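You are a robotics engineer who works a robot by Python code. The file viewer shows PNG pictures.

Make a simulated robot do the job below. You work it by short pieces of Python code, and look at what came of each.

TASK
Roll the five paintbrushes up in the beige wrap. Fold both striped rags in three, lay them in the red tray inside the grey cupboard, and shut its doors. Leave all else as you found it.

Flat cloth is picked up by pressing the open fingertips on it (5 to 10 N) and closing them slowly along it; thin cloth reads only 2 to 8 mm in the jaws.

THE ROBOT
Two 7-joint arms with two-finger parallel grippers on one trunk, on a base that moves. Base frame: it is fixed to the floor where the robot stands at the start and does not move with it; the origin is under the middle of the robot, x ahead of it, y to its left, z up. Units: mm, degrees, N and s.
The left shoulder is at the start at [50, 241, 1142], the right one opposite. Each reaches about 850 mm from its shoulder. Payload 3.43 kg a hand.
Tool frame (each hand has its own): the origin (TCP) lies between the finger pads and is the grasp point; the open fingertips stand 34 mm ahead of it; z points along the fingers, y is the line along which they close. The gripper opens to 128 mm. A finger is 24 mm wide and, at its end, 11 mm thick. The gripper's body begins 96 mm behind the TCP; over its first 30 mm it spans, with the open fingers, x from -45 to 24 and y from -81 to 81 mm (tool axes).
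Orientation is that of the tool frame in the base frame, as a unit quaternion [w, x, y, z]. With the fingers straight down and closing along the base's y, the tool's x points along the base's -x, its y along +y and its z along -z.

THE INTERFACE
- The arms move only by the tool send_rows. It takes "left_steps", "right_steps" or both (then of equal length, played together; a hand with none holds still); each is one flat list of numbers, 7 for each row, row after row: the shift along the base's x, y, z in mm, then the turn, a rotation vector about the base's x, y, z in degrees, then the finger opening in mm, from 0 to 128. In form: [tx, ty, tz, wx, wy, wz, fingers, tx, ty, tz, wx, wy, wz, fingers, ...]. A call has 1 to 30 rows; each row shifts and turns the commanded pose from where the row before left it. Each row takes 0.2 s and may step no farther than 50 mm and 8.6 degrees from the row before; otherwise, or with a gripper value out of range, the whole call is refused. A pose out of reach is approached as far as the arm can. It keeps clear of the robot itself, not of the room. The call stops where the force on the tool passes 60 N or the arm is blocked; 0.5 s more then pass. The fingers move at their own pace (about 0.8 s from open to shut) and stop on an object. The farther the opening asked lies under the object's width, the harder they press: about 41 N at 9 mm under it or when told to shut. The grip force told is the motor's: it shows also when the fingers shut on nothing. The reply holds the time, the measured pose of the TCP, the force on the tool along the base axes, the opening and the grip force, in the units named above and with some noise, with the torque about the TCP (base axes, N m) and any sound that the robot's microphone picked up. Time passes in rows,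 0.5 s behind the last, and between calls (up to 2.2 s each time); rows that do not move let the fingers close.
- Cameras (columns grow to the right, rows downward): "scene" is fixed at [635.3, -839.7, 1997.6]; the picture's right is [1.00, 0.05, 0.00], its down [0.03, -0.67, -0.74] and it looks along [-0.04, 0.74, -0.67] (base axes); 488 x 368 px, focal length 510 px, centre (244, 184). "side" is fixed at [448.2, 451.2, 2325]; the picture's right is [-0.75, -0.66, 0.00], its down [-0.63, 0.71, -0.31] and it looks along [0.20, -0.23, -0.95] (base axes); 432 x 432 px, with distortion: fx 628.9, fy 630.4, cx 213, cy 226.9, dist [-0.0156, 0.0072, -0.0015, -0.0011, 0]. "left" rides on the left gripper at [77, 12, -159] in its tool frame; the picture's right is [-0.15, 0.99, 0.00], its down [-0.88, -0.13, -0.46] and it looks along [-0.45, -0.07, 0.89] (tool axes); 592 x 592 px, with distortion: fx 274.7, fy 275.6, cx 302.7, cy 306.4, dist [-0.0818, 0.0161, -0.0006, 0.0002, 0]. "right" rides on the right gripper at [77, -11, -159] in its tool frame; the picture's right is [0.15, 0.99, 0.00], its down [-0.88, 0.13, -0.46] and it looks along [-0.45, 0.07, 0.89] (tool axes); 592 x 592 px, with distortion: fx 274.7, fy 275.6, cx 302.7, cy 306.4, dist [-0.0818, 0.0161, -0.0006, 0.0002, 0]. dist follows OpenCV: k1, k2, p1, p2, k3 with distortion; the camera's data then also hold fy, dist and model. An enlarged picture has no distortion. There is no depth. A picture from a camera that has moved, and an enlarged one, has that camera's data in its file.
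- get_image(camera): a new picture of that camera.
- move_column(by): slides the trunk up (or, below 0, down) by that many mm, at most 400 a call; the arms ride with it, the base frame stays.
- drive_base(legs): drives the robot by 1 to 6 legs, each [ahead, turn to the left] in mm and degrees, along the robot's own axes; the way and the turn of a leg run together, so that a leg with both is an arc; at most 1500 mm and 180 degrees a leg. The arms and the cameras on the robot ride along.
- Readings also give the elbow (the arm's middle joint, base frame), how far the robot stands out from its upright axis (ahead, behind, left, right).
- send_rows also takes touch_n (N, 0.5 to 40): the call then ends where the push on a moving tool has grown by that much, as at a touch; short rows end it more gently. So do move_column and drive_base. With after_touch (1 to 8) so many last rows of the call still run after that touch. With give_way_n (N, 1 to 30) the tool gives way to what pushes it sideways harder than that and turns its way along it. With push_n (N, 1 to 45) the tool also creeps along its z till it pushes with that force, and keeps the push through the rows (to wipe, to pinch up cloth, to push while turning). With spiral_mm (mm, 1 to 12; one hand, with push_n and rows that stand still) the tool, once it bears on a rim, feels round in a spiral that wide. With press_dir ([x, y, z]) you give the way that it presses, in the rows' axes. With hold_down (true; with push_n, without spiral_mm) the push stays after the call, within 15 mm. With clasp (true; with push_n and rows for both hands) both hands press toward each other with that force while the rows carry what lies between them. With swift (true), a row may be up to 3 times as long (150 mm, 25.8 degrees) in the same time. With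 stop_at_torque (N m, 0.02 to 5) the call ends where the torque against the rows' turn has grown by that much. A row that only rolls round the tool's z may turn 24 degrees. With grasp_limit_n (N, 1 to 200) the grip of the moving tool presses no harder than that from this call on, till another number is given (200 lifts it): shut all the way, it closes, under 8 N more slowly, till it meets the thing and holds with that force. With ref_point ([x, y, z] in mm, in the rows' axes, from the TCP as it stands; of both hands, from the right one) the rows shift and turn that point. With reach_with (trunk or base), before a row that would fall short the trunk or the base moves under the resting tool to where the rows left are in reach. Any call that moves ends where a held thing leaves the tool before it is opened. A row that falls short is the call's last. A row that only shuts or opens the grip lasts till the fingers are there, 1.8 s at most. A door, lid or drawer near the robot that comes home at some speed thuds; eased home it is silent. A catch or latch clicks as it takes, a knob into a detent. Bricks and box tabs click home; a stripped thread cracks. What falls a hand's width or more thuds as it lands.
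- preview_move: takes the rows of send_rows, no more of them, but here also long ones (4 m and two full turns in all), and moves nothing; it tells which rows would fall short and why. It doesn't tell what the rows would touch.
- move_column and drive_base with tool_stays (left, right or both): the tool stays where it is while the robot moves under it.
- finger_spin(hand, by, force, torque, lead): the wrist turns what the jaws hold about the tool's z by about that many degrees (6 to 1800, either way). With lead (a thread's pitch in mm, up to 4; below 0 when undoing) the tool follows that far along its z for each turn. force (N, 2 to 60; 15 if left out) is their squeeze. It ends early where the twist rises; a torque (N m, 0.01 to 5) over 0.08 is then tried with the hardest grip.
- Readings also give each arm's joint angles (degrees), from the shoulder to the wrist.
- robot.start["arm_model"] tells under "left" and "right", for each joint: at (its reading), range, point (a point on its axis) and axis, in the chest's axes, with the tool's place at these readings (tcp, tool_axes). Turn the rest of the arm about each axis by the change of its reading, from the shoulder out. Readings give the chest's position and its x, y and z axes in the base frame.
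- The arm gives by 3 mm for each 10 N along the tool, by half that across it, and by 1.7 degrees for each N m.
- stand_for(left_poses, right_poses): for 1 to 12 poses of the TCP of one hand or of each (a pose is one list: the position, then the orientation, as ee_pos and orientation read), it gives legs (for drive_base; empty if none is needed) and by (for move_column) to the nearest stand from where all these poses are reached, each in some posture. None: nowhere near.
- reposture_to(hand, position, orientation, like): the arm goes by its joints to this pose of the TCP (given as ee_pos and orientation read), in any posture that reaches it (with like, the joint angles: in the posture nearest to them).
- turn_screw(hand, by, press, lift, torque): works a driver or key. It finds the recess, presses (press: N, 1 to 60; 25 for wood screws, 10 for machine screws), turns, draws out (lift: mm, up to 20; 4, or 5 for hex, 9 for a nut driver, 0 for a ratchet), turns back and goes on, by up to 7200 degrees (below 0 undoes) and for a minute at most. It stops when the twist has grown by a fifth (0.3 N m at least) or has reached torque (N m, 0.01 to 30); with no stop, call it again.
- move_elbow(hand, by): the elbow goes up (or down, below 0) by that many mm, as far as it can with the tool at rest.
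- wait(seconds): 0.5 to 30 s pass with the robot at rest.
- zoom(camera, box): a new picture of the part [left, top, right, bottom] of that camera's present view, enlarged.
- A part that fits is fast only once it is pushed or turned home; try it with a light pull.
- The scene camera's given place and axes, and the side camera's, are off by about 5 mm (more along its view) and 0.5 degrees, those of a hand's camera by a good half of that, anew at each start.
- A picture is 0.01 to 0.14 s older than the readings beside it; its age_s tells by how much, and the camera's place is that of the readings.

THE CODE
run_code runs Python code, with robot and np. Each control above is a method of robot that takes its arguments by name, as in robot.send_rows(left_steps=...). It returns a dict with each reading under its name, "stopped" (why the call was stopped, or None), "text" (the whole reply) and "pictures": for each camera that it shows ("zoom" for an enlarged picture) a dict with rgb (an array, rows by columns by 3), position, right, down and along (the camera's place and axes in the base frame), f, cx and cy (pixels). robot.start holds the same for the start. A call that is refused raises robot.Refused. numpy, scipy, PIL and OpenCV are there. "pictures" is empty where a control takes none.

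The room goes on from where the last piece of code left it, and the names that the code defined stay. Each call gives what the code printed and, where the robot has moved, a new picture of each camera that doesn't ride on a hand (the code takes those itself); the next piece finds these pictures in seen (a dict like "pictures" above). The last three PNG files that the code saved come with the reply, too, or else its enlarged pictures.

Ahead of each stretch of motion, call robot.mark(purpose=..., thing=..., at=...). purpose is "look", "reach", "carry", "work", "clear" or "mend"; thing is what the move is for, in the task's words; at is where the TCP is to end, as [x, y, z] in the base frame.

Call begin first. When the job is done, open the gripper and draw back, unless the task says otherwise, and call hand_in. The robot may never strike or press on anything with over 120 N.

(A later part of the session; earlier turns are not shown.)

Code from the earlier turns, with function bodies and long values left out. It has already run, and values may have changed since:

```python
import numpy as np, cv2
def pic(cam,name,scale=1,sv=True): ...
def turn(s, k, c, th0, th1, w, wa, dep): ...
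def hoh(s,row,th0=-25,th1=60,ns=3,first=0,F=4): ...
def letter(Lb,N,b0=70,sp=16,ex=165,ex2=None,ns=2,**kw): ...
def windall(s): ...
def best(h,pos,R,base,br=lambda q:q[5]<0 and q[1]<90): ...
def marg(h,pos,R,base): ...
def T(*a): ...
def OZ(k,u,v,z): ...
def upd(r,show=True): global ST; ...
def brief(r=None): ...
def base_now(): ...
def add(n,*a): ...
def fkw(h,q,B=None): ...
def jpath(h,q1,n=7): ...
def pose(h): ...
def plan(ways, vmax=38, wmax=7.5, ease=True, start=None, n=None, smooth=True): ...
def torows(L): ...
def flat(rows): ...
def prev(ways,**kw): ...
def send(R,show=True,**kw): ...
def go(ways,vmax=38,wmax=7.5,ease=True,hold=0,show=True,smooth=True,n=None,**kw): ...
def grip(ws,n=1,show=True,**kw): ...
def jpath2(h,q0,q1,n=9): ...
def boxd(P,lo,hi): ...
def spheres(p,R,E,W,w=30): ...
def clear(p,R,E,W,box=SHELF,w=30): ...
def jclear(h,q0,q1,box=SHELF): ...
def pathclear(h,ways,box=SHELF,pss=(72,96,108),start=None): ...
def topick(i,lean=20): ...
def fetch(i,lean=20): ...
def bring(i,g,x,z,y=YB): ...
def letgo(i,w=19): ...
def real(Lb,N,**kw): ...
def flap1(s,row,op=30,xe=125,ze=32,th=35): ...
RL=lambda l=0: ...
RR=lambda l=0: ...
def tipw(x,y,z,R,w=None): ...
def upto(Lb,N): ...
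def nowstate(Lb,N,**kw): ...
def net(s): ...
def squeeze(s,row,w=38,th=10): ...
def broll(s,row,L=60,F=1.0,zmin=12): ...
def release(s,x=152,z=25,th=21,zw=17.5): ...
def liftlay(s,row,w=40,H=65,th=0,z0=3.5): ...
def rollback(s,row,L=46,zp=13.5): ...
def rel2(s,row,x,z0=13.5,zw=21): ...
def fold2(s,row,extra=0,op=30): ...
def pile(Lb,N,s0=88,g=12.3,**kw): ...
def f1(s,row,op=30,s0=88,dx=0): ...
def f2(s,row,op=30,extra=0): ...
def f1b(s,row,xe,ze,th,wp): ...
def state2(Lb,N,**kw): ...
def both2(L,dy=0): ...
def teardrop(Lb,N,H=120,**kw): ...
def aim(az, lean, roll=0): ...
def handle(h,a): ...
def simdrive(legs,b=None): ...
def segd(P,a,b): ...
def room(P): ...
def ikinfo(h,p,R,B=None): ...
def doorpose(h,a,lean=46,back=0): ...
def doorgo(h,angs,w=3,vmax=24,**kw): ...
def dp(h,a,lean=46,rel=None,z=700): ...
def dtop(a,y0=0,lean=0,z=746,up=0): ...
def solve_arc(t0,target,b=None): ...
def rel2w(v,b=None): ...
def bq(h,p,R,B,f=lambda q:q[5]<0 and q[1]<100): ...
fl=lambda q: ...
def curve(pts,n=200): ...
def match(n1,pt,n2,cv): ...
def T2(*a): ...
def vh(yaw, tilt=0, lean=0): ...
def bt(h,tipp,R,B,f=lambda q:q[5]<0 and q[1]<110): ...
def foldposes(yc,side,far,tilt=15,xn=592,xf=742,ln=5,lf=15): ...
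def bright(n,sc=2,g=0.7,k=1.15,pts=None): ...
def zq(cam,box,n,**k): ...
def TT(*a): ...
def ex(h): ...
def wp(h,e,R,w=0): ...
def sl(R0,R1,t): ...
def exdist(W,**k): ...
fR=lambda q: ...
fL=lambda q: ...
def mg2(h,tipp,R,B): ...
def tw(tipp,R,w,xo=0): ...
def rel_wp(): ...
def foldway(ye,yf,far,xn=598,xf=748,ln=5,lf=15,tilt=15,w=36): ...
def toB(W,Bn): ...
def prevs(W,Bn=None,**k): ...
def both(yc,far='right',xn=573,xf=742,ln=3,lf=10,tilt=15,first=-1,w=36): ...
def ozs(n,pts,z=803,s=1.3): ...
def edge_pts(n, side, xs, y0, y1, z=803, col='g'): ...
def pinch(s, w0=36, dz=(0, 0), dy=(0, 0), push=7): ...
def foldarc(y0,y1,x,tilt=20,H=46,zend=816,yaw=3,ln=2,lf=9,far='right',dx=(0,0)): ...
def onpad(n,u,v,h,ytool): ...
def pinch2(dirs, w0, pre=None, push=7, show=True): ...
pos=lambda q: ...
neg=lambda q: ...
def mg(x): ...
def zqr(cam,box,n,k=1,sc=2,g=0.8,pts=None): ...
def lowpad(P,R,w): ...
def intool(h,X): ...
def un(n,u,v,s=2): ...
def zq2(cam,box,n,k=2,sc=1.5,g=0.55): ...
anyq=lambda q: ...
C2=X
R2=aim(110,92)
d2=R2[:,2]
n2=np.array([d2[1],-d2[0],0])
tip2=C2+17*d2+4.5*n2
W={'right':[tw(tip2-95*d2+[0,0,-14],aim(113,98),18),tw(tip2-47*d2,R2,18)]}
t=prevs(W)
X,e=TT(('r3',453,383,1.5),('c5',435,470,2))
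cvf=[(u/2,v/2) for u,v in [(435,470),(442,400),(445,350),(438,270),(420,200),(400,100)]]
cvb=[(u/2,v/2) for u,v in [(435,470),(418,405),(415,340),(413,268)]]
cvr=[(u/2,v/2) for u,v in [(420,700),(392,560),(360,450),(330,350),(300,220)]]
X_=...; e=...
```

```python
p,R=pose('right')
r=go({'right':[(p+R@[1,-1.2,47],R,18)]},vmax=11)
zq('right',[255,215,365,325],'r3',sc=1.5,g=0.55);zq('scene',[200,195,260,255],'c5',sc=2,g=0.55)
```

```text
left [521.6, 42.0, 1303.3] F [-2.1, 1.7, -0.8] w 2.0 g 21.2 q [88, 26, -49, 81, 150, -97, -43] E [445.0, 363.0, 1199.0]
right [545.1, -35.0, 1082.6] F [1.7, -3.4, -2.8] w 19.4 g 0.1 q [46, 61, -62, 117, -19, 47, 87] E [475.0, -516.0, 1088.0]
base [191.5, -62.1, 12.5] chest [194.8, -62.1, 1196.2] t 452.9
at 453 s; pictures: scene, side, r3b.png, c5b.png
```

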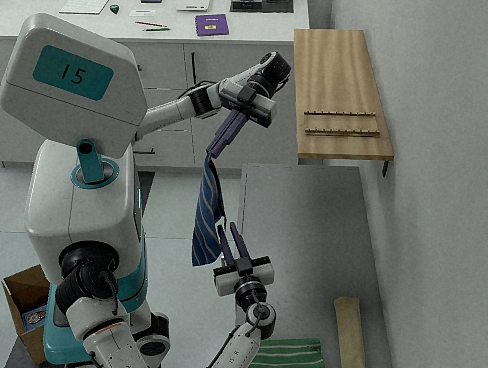

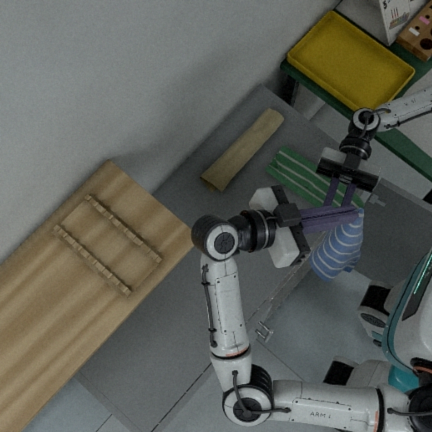

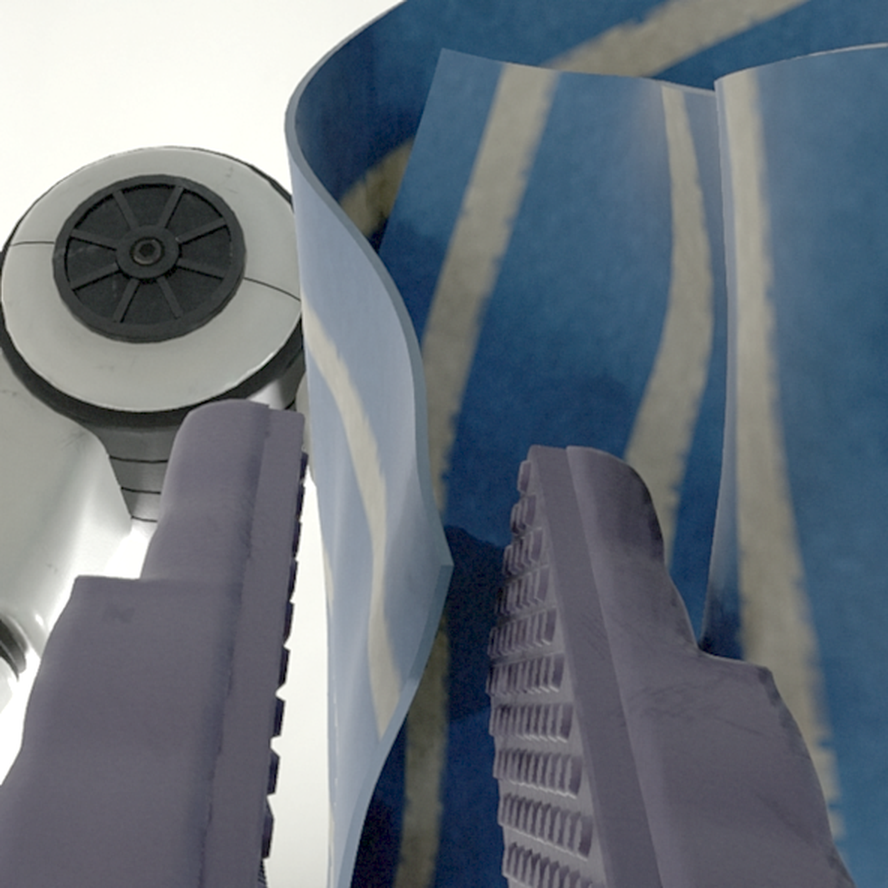

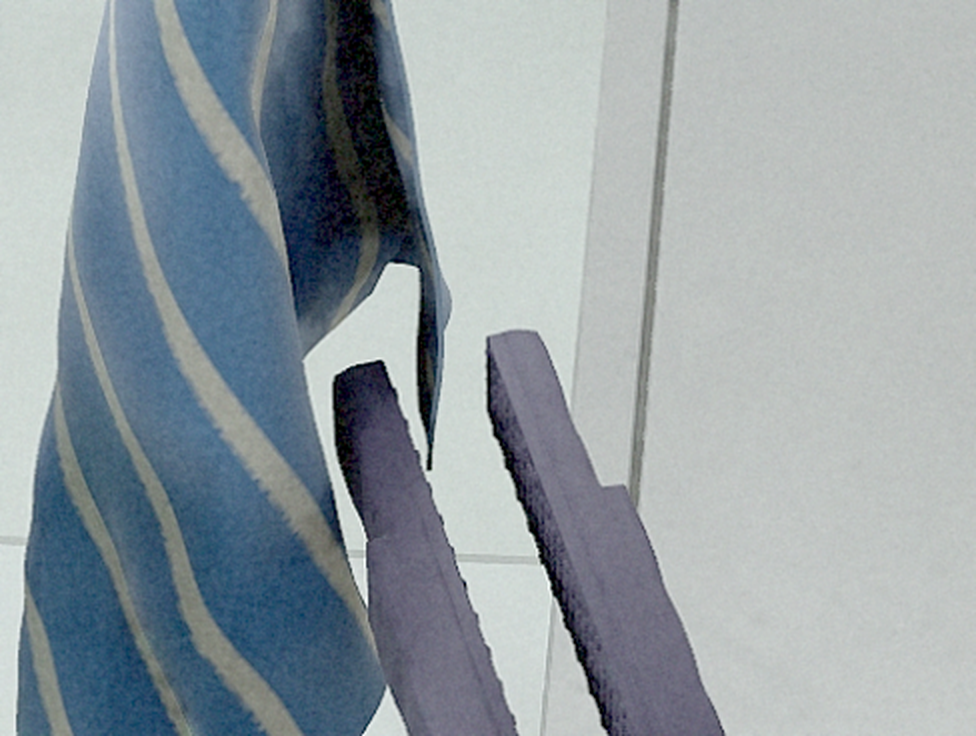

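```python
p,R=pose('right'); s=R@[0,1.3,0]
r=send({'right':[[*s,0,0,0,9],[*s,0,0,0,0],[0,0,0,0,0,0,0]]})
EX={'left':np.array([-12.,0,27]),'right':np.array([-12.,0,24])}
print(ex('left'),ex('right'),np.linalg.norm(ex('left')-ex('right')))
B=base_now()
for az,ln in [(100,30),(100,42),(110,30),(110,42),(110,55)]:
    print(az,ln,[bq('right',*wp('right',e,aim(az,ln))[:2],B,pos) for e in [(525,-98,1060),(767,-88,829)]])
for az,ln in [(-90,50),(-80,50),(-70,50),(-70,40)]:
    print(az,ln,[bq('left',*wp('left',e,aim(az,ln))[:2],B,neg) for e in [(525,116,1060),(767,130,829)]])
zq('right',[255,215,365,325],'r3',sc=1.5,g=0.55)
```

```text
left [521.6, 42.0, 1303.3] F [-2.1, 1.6, -0.7] w 2.0 g 21.3 q [88, 26, -49, 81, 150, -97, -43] E [445.0, 363.0, 1199.0]
right [543.1, -36.3, 1082.6] F [1.4, -2.3, -2.6] w 2.0 g 41.3 q [46, 62, -62, 117, -19, 47, 86] E [474.0, -518.0, 1089.0]
base [191.5, -62.1, 12.5] chest [194.8, -62.1, 1196.2] t 454.0
[ 507.4   16.2 1305.1] [ 535.1  -14.2 1095.5] 213.63901302072574
100 30 [(9, [95, 66, -76, 134, -66, 73, 162], [492, -524, 1214]), (52, [72, 40, -88, 70, -72, 62, 113], [566, -412, 1121])]
100 42 [(8, [34, 39, -6, 135, -81, 105, 163], [481, -442, 1005]), (54, [67, 41, -85, 64, -57, 60, 98], [556, -422, 1103])]
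110 30 [(14, [67, 55, -45, 129, -70, 91, 156], [520, -489, 1136]), (48, [77, 35, -96, 60, -62, 66, 98], [580, -387, 1134])]
110 42 [(15, [40, 48, -18, 129, -73, 97, 151], [490, -474, 1047]), (46, [76, 34, -101, 51, -42, 67, 82], [579, -383, 1126])]
110 55 [(17, [25, 44, -5, 127, -70, 94, 142], [448, -473, 1002]), (31, [61, 28, -71, 34, -53, 82, 73], [566, -359, 1067])]
-90 50 [(30, [56, 58, -43, 114, 120, -81, -51], [284, 467, 1109]), None]
-80 50 [(22, [37, 48, -17, 122, 106, -90, -35], [278, 435, 1037]), (27, [56, 7, -16, 29, 67, -87, -95], [441, 273, 1039])]
-70 50 [(14, [29, 39, -4, 130, 95, -96, -23], [277, 402, 993]), (49, [59, 27, -68, 52, 115, -60, -79], [404, 359, 1057])]
-70 40 [(15, [44, 47, -20, 129, 97, -95, -16], [301, 435, 1052]), (49, [69, 27, -83, 56, 114, -57, -69], [422, 362, 1095])]
at 454 s; pictures: scene, side, r3b.png
```

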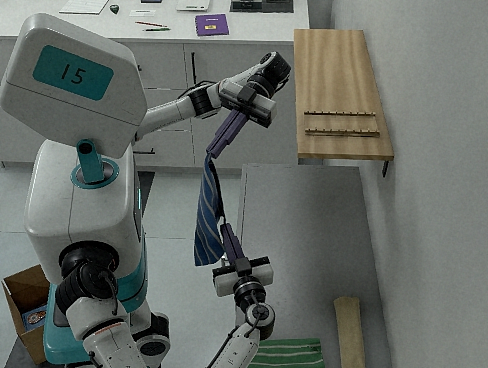

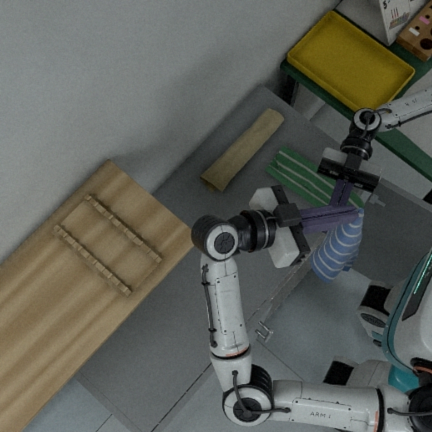

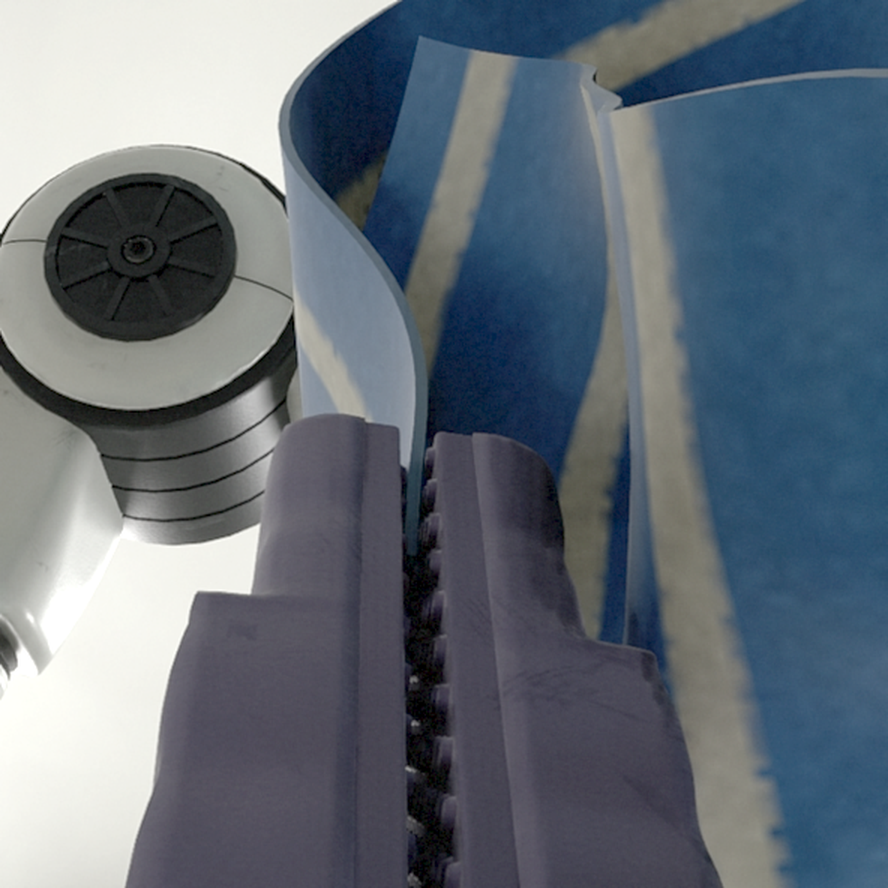

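```python
zq('left',[200,100,400,300],'l1',sc=1.5,g=0.55);zq('scene',[190,135,240,185],'c5',sc=2,g=0.55);zq('side',[335,195,375,235],'s3',sc=2)
```

```text
at 455 s; pictures: l1b.png, c5b.png, s3b.png
```

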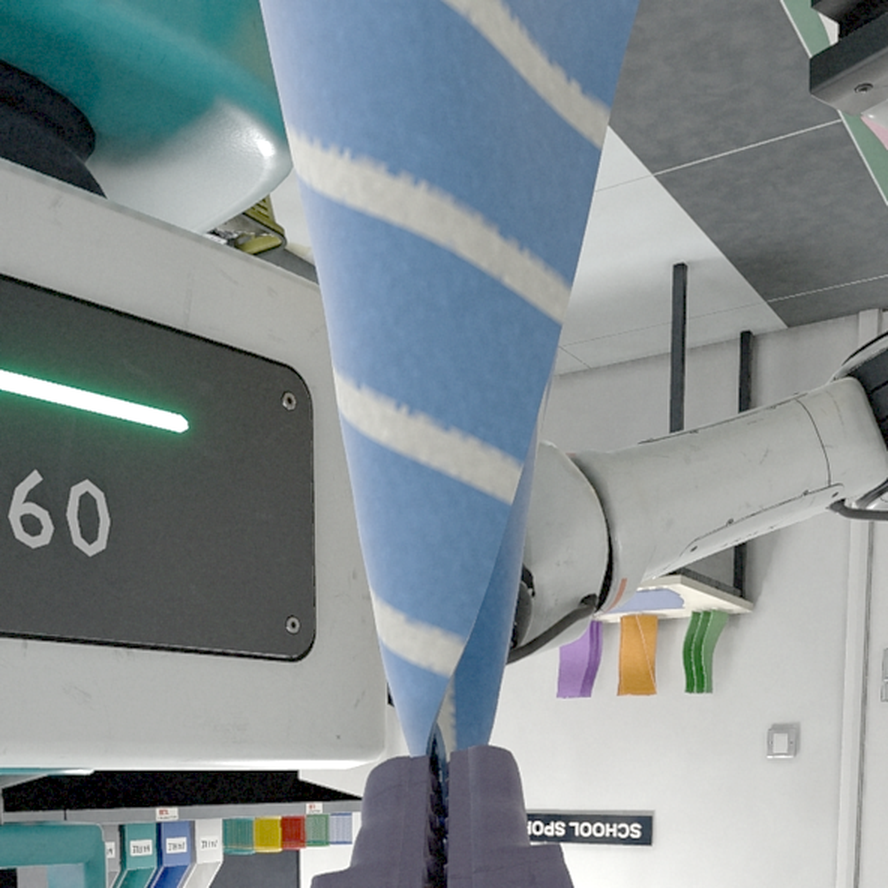

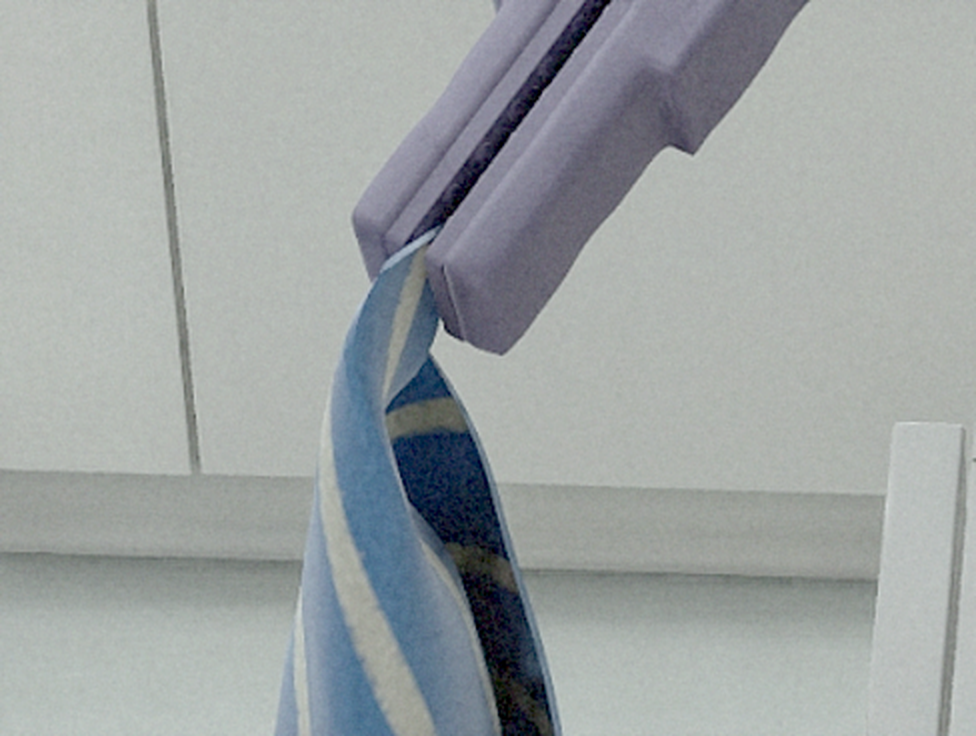

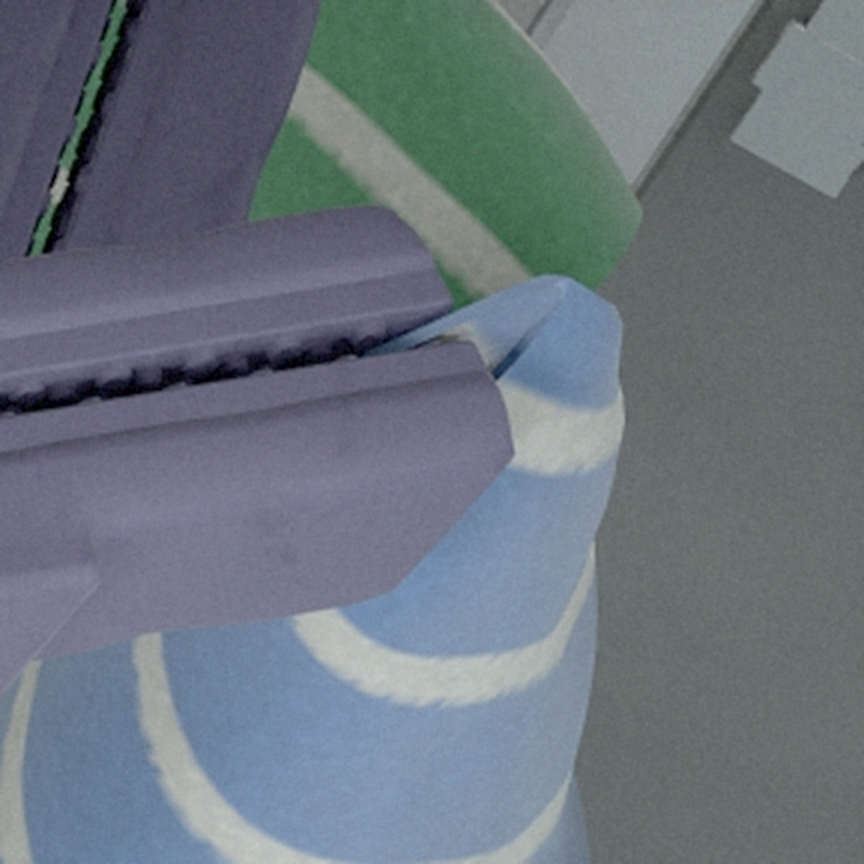

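```python
B=base_now()
def be(h,e,R,f=pos): return bq(h,*wp(h,e,R)[:2],B,f)
print('RIGHT')
for e in [(765,70,1075),(765,-20,975),(765,-105,885),(765,-20,820)]:
    print(e)
    for t_,ln in [(-25,0),(-25,10),(-10,10),(0,5),(15,5)]:
        print('   ',t_,ln,be('right',e,vh(180,t_,ln)))
print('LEFT')
for e in [(540,70,1075),(540,-20,975),(540,-105,885),(540,-20,820)]:
    print(e)
    for t_,ln in [(50,0),(50,20),(35,15),(20,15),(20,30)]:
        print('   ',t_,ln,be('left',e,vh(0,t_,ln)))
```

```text
RIGHT
(765, 70, 1075)
    -25 0 (36, [104, 14, -93, 57, -65, 77, 55], [595, -275, 1268])
    -25 10 (41, [105, 19, -92, 72, -77, 70, 68], [594, -303, 1271])
    -10 10 (28, [105, 6, -90, 57, -83, 86, 65], [588, -234, 1277])
    0 5 (13, [105, -10, -90, 30, -85, 98, 52], [562, -153, 1273])
    15 5 None
(765, -20, 975)
    -25 0 (47, [96, 31, -97, 75, -69, 67, 52], [592, -366, 1221])
    -25 10 (50, [91, 36, -90, 88, -88, 64, 67], [585, -391, 1203])
    -10 10 (42, [102, 24, -102, 80, -84, 72, 69], [595, -332, 1251])
    0 5 (34, [107, 12, -112, 66, -72, 78, 61], [592, -270, 1276])
    15 5 (21, [102, -1, -111, 50, -79, 93, 59], [584, -199, 1256])
(765, -105, 885)
    -25 0 (49, [81, 43, -89, 79, -78, 65, 44], [567, -427, 1157])
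    -25 10 (51, [73, 48, -80, 92, -96, 61, 57], [548, -452, 1135])
    -10 10 (47, [89, 38, -98, 89, -96, 67, 65], [580, -405, 1188])
    0 5 (39, [93, 28, -105, 78, -89, 75, 62], [596, -353, 1207])
    15 5 (31, [98, 15, -116, 68, -85, 82, 64], [601, -280, 1228])
(765, -20, 820)
    -25 0 (51, [75, 28, -92, 68, -82, 58, 47], [587, -353, 1124])
    -25 10 (56, [70, 33, -85, 82, -103, 55, 63], [574, -380, 1105])
    -10 10 (46, [78, 23, -94, 75, -104, 66, 69], [594, -326, 1134])
    0 5 (35, [79, 13, -94, 61, -101, 77, 63], [597, -270, 1137])
    15 5 (20, [76, -2, -89, 42, -112, 91, 58], [579, -191, 1123])
LEFT
(540, 70, 1075)
    50 0 (27, [55, 44, -35, 117, -69, 86, -126], [335, 430, 1076])
    50 20 (7, [32, 24, -7, 137, -97, 102, -115], [326, 340, 966])
    35 15 (12, [53, 32, -26, 132, -92, 103, -108], [373, 386, 1050])
    20 15 (14, [79, 37, -52, 129, -88, 98, -100], [401, 407, 1157])
    20 30 (0, [65, 29, -41, 143, -109, 109, -95], [408, 377, 1091])
(540, -20, 975)
    50 0 (24, [38, 27, -38, 119, -94, 85, -125], [340, 352, 983])
    50 20 (6, [9, -3, -16, 137, -134, 106, -136], [256, 179, 893])
    35 15 (10, [34, 14, -37, 133, -124, 104, -113], [351, 287, 953])
    20 15 (14, [63, 20, -63, 129, -115, 98, -94], [432, 330, 1071])
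    20 30 (3, [49, 15, -62, 140, -143, 108, -95], [404, 296, 1002])
(540, -105, 885)
    50 0 (33, [26, 14, -45, 111, -114, 81, -131], [320, 274, 930])
    50 20 (17, [2, 5, -38, 126, -145, 79, -135], [212, 204, 887])
    35 15 (20, [28, 10, -56, 123, -142, 88, -113], [329, 255, 929])
    20 15 (25, [58, 9, -79, 118, -132, 88, -90], [439, 268, 1034])
    20 30 (18, [76, 6, -103, 125, -145, 81, -62], [479, 260, 1116])
(540, -20, 820)
    50 0 (26, [41, 38, -68, 106, -90, 54, -145], [317, 395, 1008])
    50 20 (22, [-2, 22, -31, 121, -128, 65, -147], [174, 289, 904])
    35 15 (21, [7, 14, -35, 123, -142, 87, -140], [224, 258, 897])
    20 15 (21, [36, 23, -67, 123, -141, 86, -110], [341, 327, 966])
    20 30 (6, [84, 17, -124, 129, -158, 64, -51], [463, 322, 1152])
at 455 s; pictures: none, as the robot has not moved
```

```python
def mkW(L,R): return {'left':[wp('left',e,aim(*a)) for e,a in L],'right':[wp('right',e,aim(*a)) for e,a in R]}
RW=[((615,-55,1098),(115,74,8)),((700,-95,1095),(110,58,28)),((765,-72,1095),(100,42,55)),((772,0,1095),(90,30,78)),((762,70,1090),(82,26,98))]
for az,ln in [(-60,85),(-60,75),(-50,85),(-70,85),(-60,95)]:
    LW=[((560,25,1265),(-92,78,-30)),((610,25,1195),(az-6,ln,-90)),((615,25,1150),(az,ln,-160)),((580,50,1115),(-75,65,-225)),((542,68,1090),(-90,45,-270))]
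    W=mkW(LW,RW); print(az,ln,prevs(W,vmax=30,wmax=8)[:400])
print(exdist(W,vmax=30,wmax=8))
```

```text
-60 85 preview 40 rows: left hand would fall short: row 12, 13, 14, 15, 16, 17, 18, 19, 20 (row 12: joint 7 at its end (1 is at the shoulder); short by 8.0 mm and 15.0 degrees)
-60 75 preview 39 rows: left hand would fall short: row 12, 13, 14, 15, 16, 17, 18, 19, 20 (row 12: joint 7 at its end (1 is at the shoulder); short by 7.0 mm and 13.0 degrees)
-50 85 preview 41 rows: every row is in reach
-70 85 preview 39 rows: left hand would fall short: row 11, 12, 13, 14, 15, 16, 17, 18, 19, 20 (row 11: joint 7 at its end (1 is at the shoulder); short by 7.0 mm and 16.0 degrees)
-60 95 preview 40 rows: left hand would fall short: row 11, 12, 13, 14, 15, 16, 17, 18, 19, 20 (row 11: joint 7 at its end (1 is at the shoulder); short by 6.0 mm and 14.0 degrees)
[214.0, 210.0, 205.0, 201.0, 197.0, 195.0, 192.0, 189.0, 186.0, 183.0, 181.0, 180.0, 179.0, 179.0, 180.0, 181.0, 182.0, 183.0, 185.0, 186.0, 188.0, 188.0, 188.0, 187.0, 186.0, 186.0, 187.0, 188.0, 190.0, 192.0, 194.0, 197.0, 199.0, 202.0, 204.0, 207.0, 209.0, 212.0, 215.0, 218.0, 220.0]
at 455 s; pictures: scene, side
```

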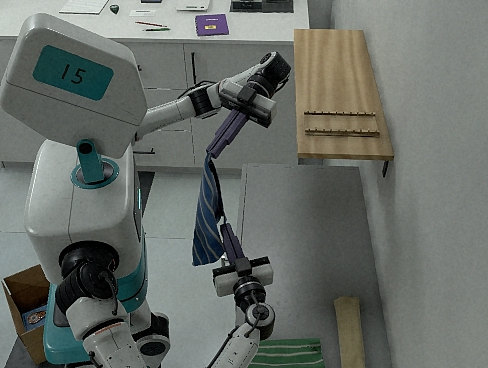

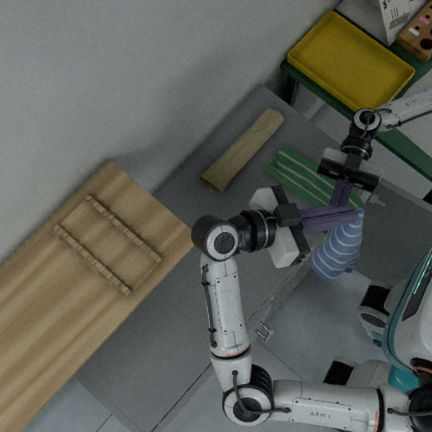

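```python
res={}
for az,ln in [(-50,75),(-50,95),(-44,85),(-44,75),(-38,85),(-44,95)]:
    LW=[((560,25,1265),(-92,78,-30)),((610,25,1195),(az-6,ln,-90)),((615,25,1150),(az,ln,-160)),((580,50,1115),(-70,65,-225)),((545,68,1090),(-90,45,-270))]
    W=mkW(LW,RW); t=prevs(W,vmax=30,wmax=8); res[(az,ln)]=W; print(az,ln,t[:260])
```

```text
-50 75 preview 40 rows: left hand would fall short: row 13, 14 (row 13: joint 7 at its end (1 is at the shoulder); short by 8.0 mm and 11.0 degrees)
-50 95 preview 42 rows: every row is in reach
-44 85 preview 41 rows: every row is in reach
-44 75 preview 41 rows: every row is in reach
-38 85 preview 42 rows: left hand would fall short: row 11 (row 11: joint 4 at its end (1 is at the shoulder); short by 3.0 mm and 4.0 degrees)
-44 95 preview 42 rows: every row is in reach
at 455 s; pictures: scene, side
```

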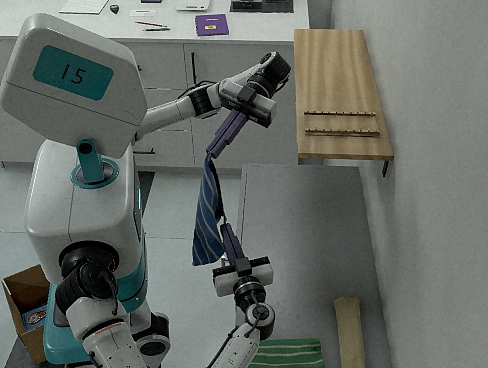

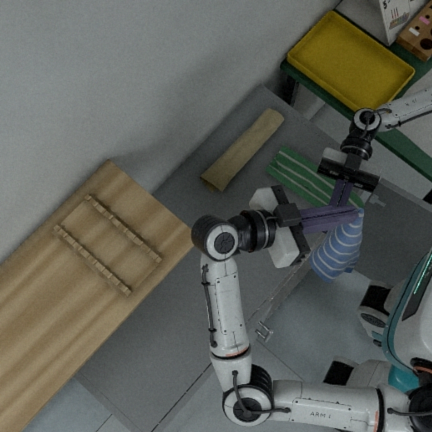

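```python
LW=[((565,25,1265),(-92,78,-30)),((622,25,1195),(-52,88,-90)),((630,25,1150),(-46,88,-160)),((587,50,1115),(-70,65,-225)),((545,68,1090),(-90,45,-270))]
RW=[((618,-55,1098),(115,74,8)),((708,-98,1095),(110,58,28)),((772,-78,1095),(100,42,55)),((775,0,1095),(90,30,78)),((760,70,1090),(82,26,98))]
WU=mkW(LW,RW); t=prevs(WU,vmax=30,wmax=8);print(t,exdist(WU,vmax=30,wmax=8))
if 'every row' in t:
    robot.mark(purpose='work',thing='blue striped rag',at=np.round(WU['left'][-1][0]).tolist())
    r=go({h:WU[h][:2] for h in WU},vmax=30,wmax=8)
    zq('scene',[220,140,360,300],'c5',sc=2,g=0.6);zq('side',[220,130,380,290],'s3',sc=2);pic('right','r0')
```

```text
preview 41 rows: every row is in reach [214.0, 210.0, 204.0, 200.0, 196.0, 194.0, 192.0, 188.0, 185.0, 182.0, 180.0, 179.0, 179.0, 179.0, 180.0, 181.0, 182.0, 183.0, 184.0, 186.0, 186.0, 187.0, 186.0, 184.0, 182.0, 181.0, 180.0, 181.0, 183.0, 185.0, 187.0, 190.0, 193.0, 196.0, 199.0, 201.0, 204.0, 206.0, 208.0, 211.0, 214.0, 215.0]
left [615.4, 53.5, 1196.2] F [-3.6, 0.4, 0.3] w 2.0 g 21.9 q [48, 51, -39, 132, 74, -30, -86] E [299.1, 446.0, 1068.0]
right [722.2, -120.2, 1098.7] F [-0.6, 0.1, -2.2] w 2.0 g 41.4 q [76, 52, -63, 79, -47, 83, 82] E [545.0, -468.0, 1156.0]
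base [191.5, -62.1, 12.5] chest [194.8, -62.2, 1196.2] t 458.3
at 459 s; pictures: scene, side, c5b.png, s3b.png, r0.png
```

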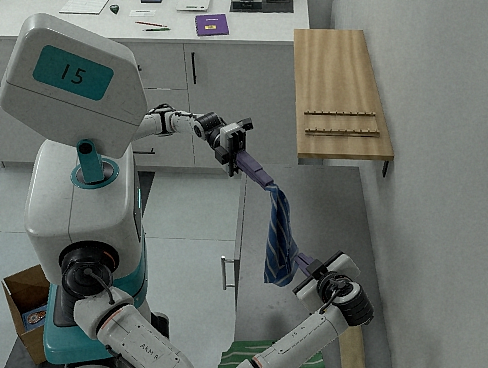

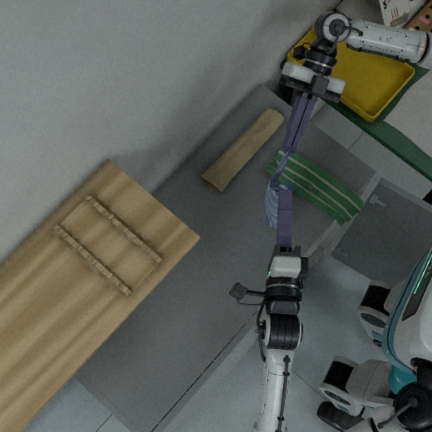

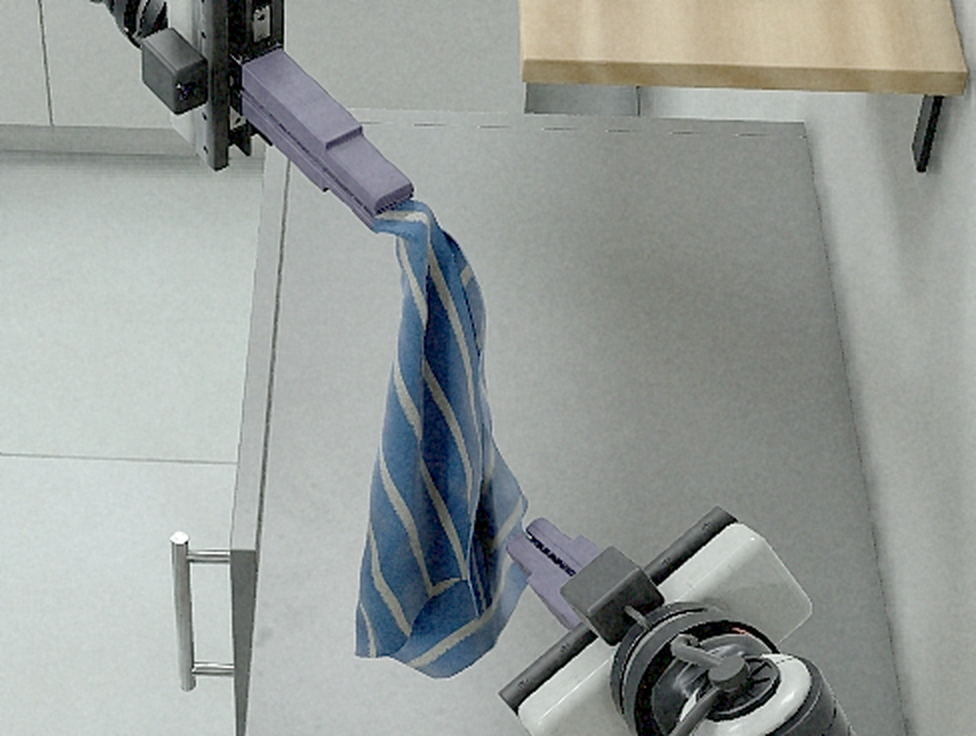

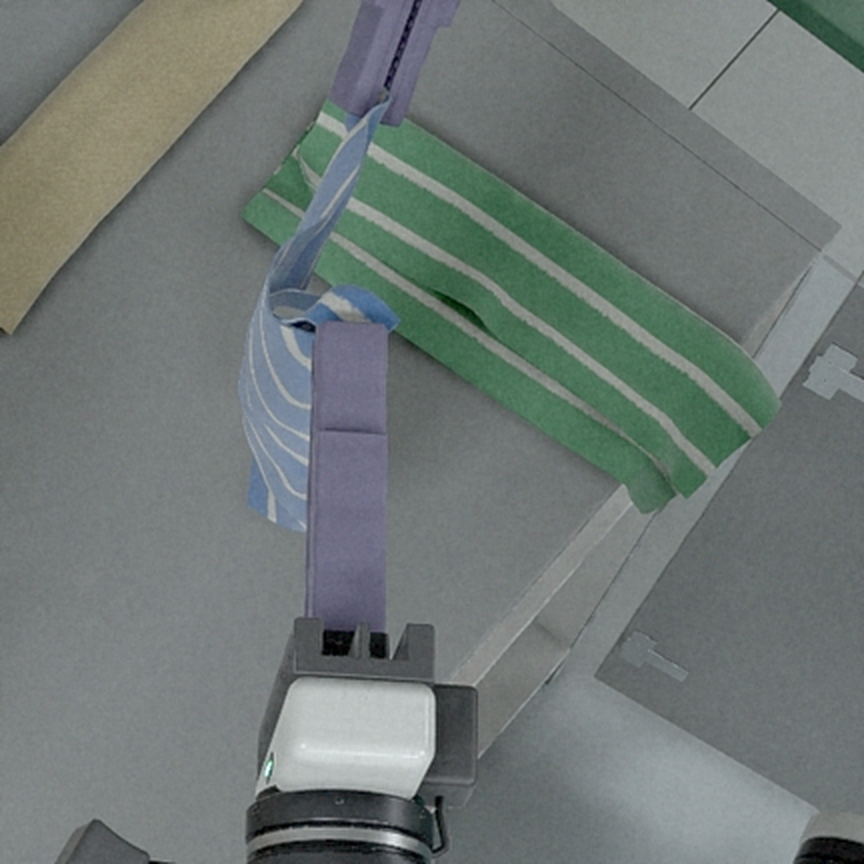

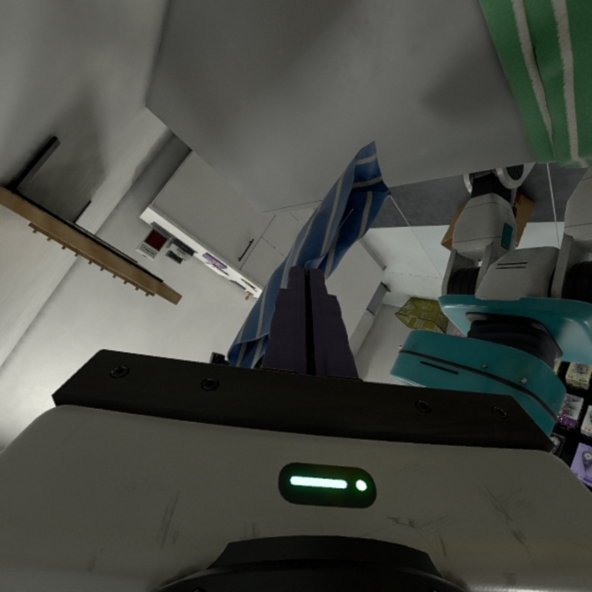

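```python
W={h:WU[h][2:] for h in WU}
t=prevs(W,vmax=30,wmax=8);print(t)
if 'every row' in t:
    r=go(W,vmax=30,wmax=8,hold=2)
    zq('scene',[220,140,360,300],'c5',sc=2,g=0.6);zq('side',[200,130,360,290],'s3',sc=2);pic('left','l0')
```

```text
preview 28 rows: every row is in reach
left [533.3, 87.3, 1108.8] F [-0.6, -0.4, 0.8] w 2.0 g 21.1 q [126, 52, -118, 116, -32, 54, -150] E [308.0, 450.0, 1308.0]
right [769.8, 59.8, 1111.9] F [0.6, -2.0, -0.9] w 1.7 g 41.3 q [97, 16, -77, 65, -82, 82, 63] E [604.0, -288.0, 1238.0]
base [191.5, -62.1, 12.5] chest [194.8, -62.0, 1196.7] t 465.4
at 467 s; pictures: scene, side, c5b.png, s3b.png, l0.png
```

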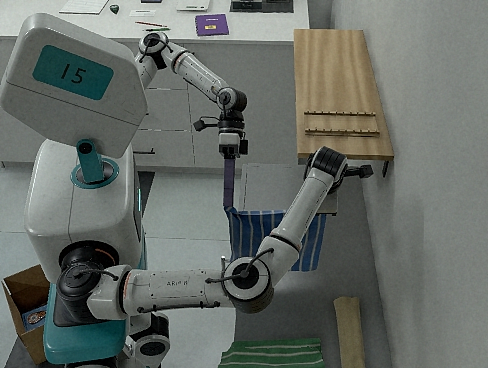

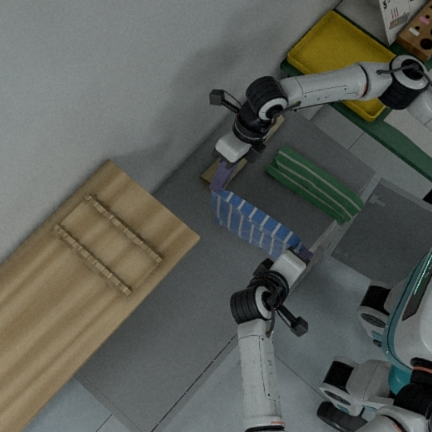

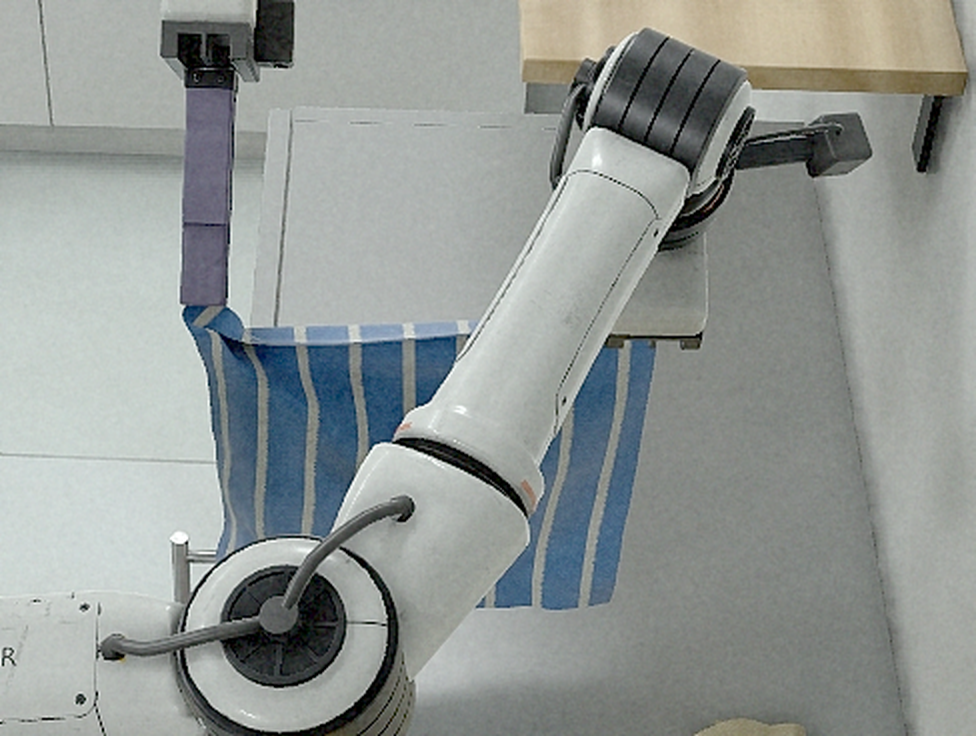

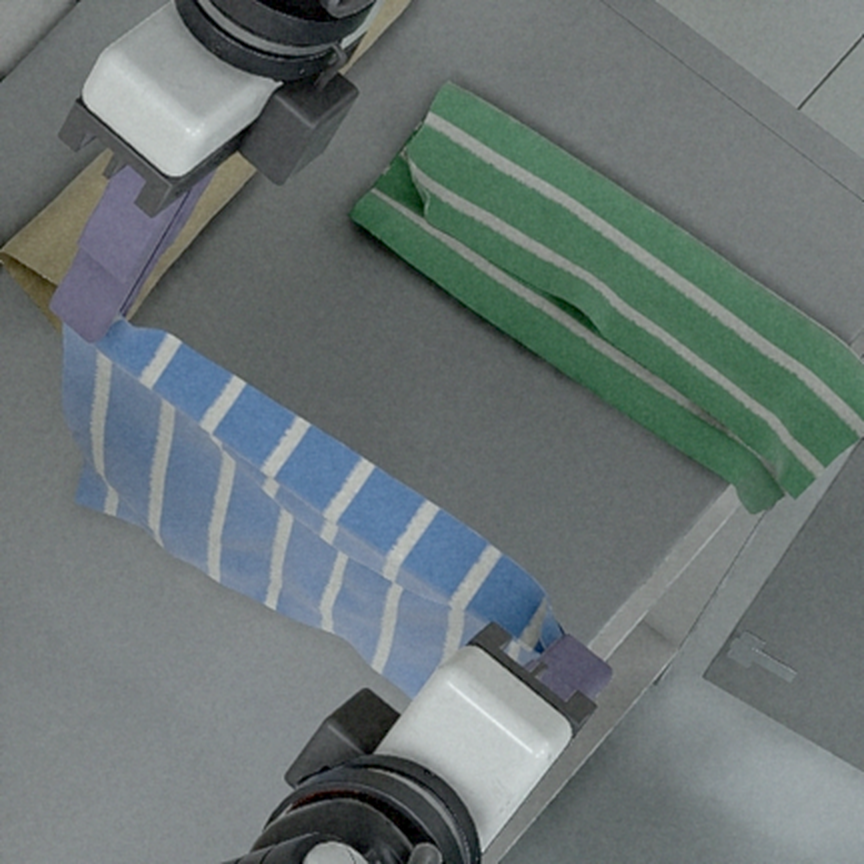

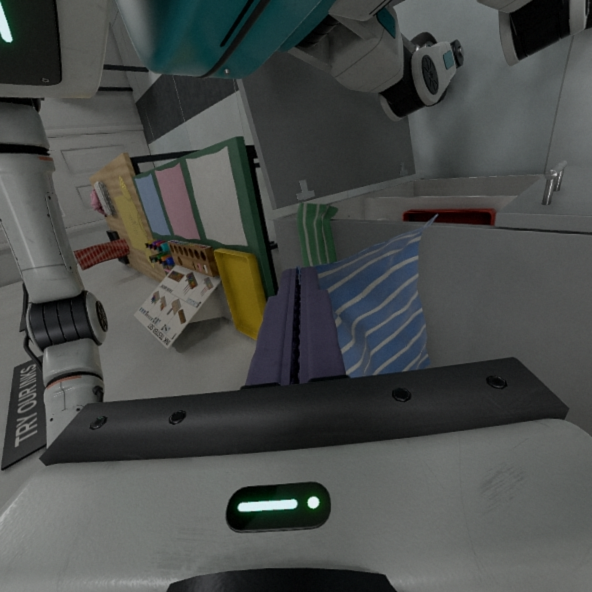

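```python
zq('scene',[215,195,265,235],'c6',sc=2,g=0.6);zq('left',[260,190,460,390],'l1',sc=1.5,g=0.6);zq('right',[170,170,420,420],'r1',sc=1.5,g=0.6)
print('far bottom',TT(('c5',610,600,2),('s3',77,505,2)), ex('left'),ex('right'))
```

```text
far bottom (array([777.4,  73.2, 827.6]), [1.6, 1.6]) [ 545.3   68.2 1089.7] [ 759.2   70.4 1089.6]
at 467 s; pictures: c6b.png, l1b.png, r1b.png
```

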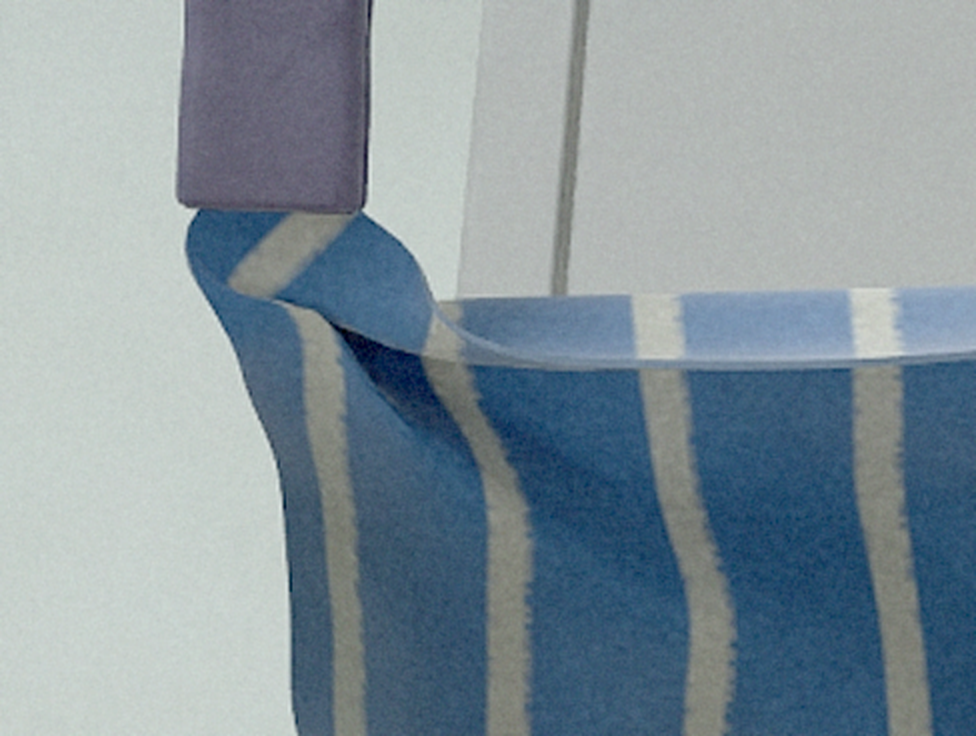

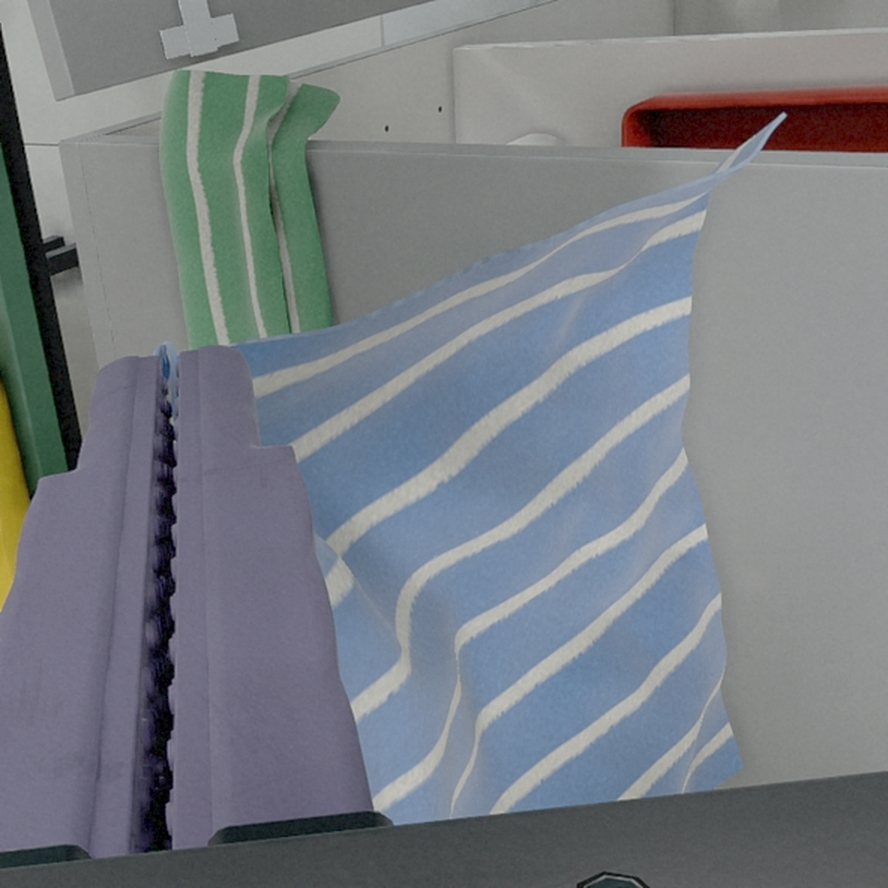

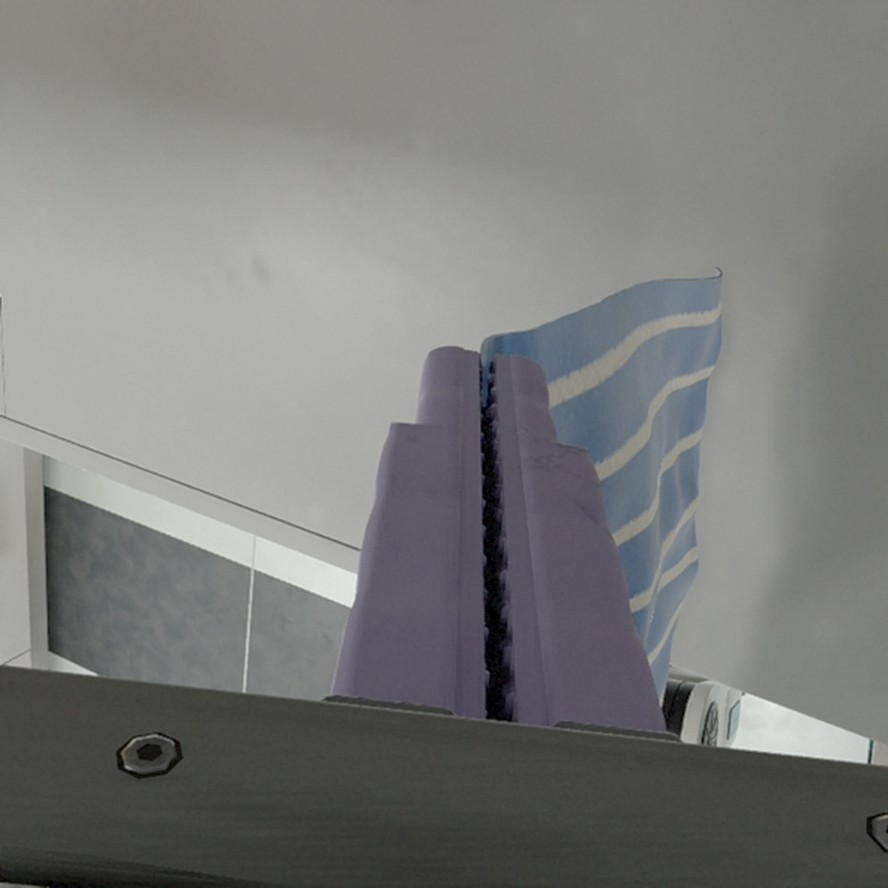

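```python
pts=[(783,116),(708,195),(700,222),(690,305),(688,382),(685,457),(705,533),(721,602),(723,680),(732,730),(742,772)]
P=np.array([OZ('l1',u/1.5,v/1.5,826) for u,v in pts]);print(P);print(np.linalg.norm(np.diff(P,axis=0),axis=1).round(1),np.linalg.norm(np.diff(P,axis=0),axis=1).sum())
print('far corner',TT(('r1',717,268,1.5),('l1',742,772,1.5)))
# top edge stripes
top=[(172,340),(238,378),(303,420),(368,462),(432,505),(495,550),(545,603)]
Pt=np.array([OZ('s3',u/2,v/2,1072) for u,v in top]);print(Pt,np.linalg.norm(np.diff(Pt,axis=0),axis=1).round(1))
```

```text
[[535.3  63.1 826. ]
 [560.2  41.9 826. ]
 [569.2  39.8 826. ]
 [597.8  38.1 826. ]
 [625.8  38.9 826. ]
 [654.9  39.4 826. ]
 [683.9  48.4 826. ]
 [711.3  56.1 826. ]
 [745.8  59.1 826. ]
 [767.8  64.1 826. ]
 [786.4  69.3 826. ]]
[32.7  9.2 28.7 28.  29.1 30.4 28.5 34.6 22.6 19.3] 263.04065649679444
far corner (array([777.8,  73.8, 836.5]), [0.9, 0.9])
[[ 739.8   58.4 1072. ]
 [ 709.7   53.2 1072. ]
 [ 679.    49.6 1072. ]
 [ 648.5   46.  1072. ]
 [ 618.4   43.  1072. ]
 [ 588.2   41.  1072. ]
 [ 560.    44.8 1072. ]] [30.5 30.9 30.7 30.2 30.3 28.5]
at 467 s; pictures: none, as the robot has not moved
```

```python
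path=[(92,1076),(76,1052),(30,1010),(-30,950),(-95,886)]
LO=[(45,4),(42,7),(38,10),(32,13),(26,15)]; RO=[(-25,0),(-24,0),(-20,0),(-12,0),(-4,0)]
WLay={'left':[wp('left',(539,y-3,z),vh(2,*o)) for (y,z),o in zip(path,LO)],'right':[wp('right',(767,y+3,z),vh(182,*o)) for (y,z),o in zip(path,RO)]}
t=prevs(WLay,vmax=20);print(t,exdist(WLay,vmax=20))
if 'every row' in t:
    robot.mark(purpose='work',thing='blue striped rag',at=np.round(WLay['left'][-1][0]).tolist())
    r=go({h:WLay[h][:3] for h in WLay},vmax=16,wmax=5)
    zq('side',[200,140,360,300],'s3',sc=2);zq('left',[240,170,480,410],'l1',sc=1.5,g=0.6);zq('right',[140,170,380,410],'r1',sc=1.5,g=0.6)
```

```text
preview 17 rows: every row is in reach [214.0, 221.0, 228.0, 228.0, 228.0, 228.0, 228.0, 228.0, 228.0, 228.0, 228.0, 228.0, 228.0, 228.0, 228.0, 228.0, 228.0, 228.0]
left [521.7, 41.6, 1030.1] F [0.3, 0.9, 0.5] w 2.0 g 21.5 q [129, 42, -129, 131, -60, 27, -123] E [337.0, 420.0, 1336.0]
right [778.6, 24.8, 1032.4] F [-1.0, 0.0, 0.8] w 1.7 g 41.2 q [91, 18, -80, 64, -83, 83, 57] E [606.0, -297.0, 1206.0]
base [191.5, -62.1, 12.5] chest [194.7, -61.9, 1195.5] t 469.5
at 470 s; pictures: scene, side, s3b.png, l1b.png, r1b.png
```

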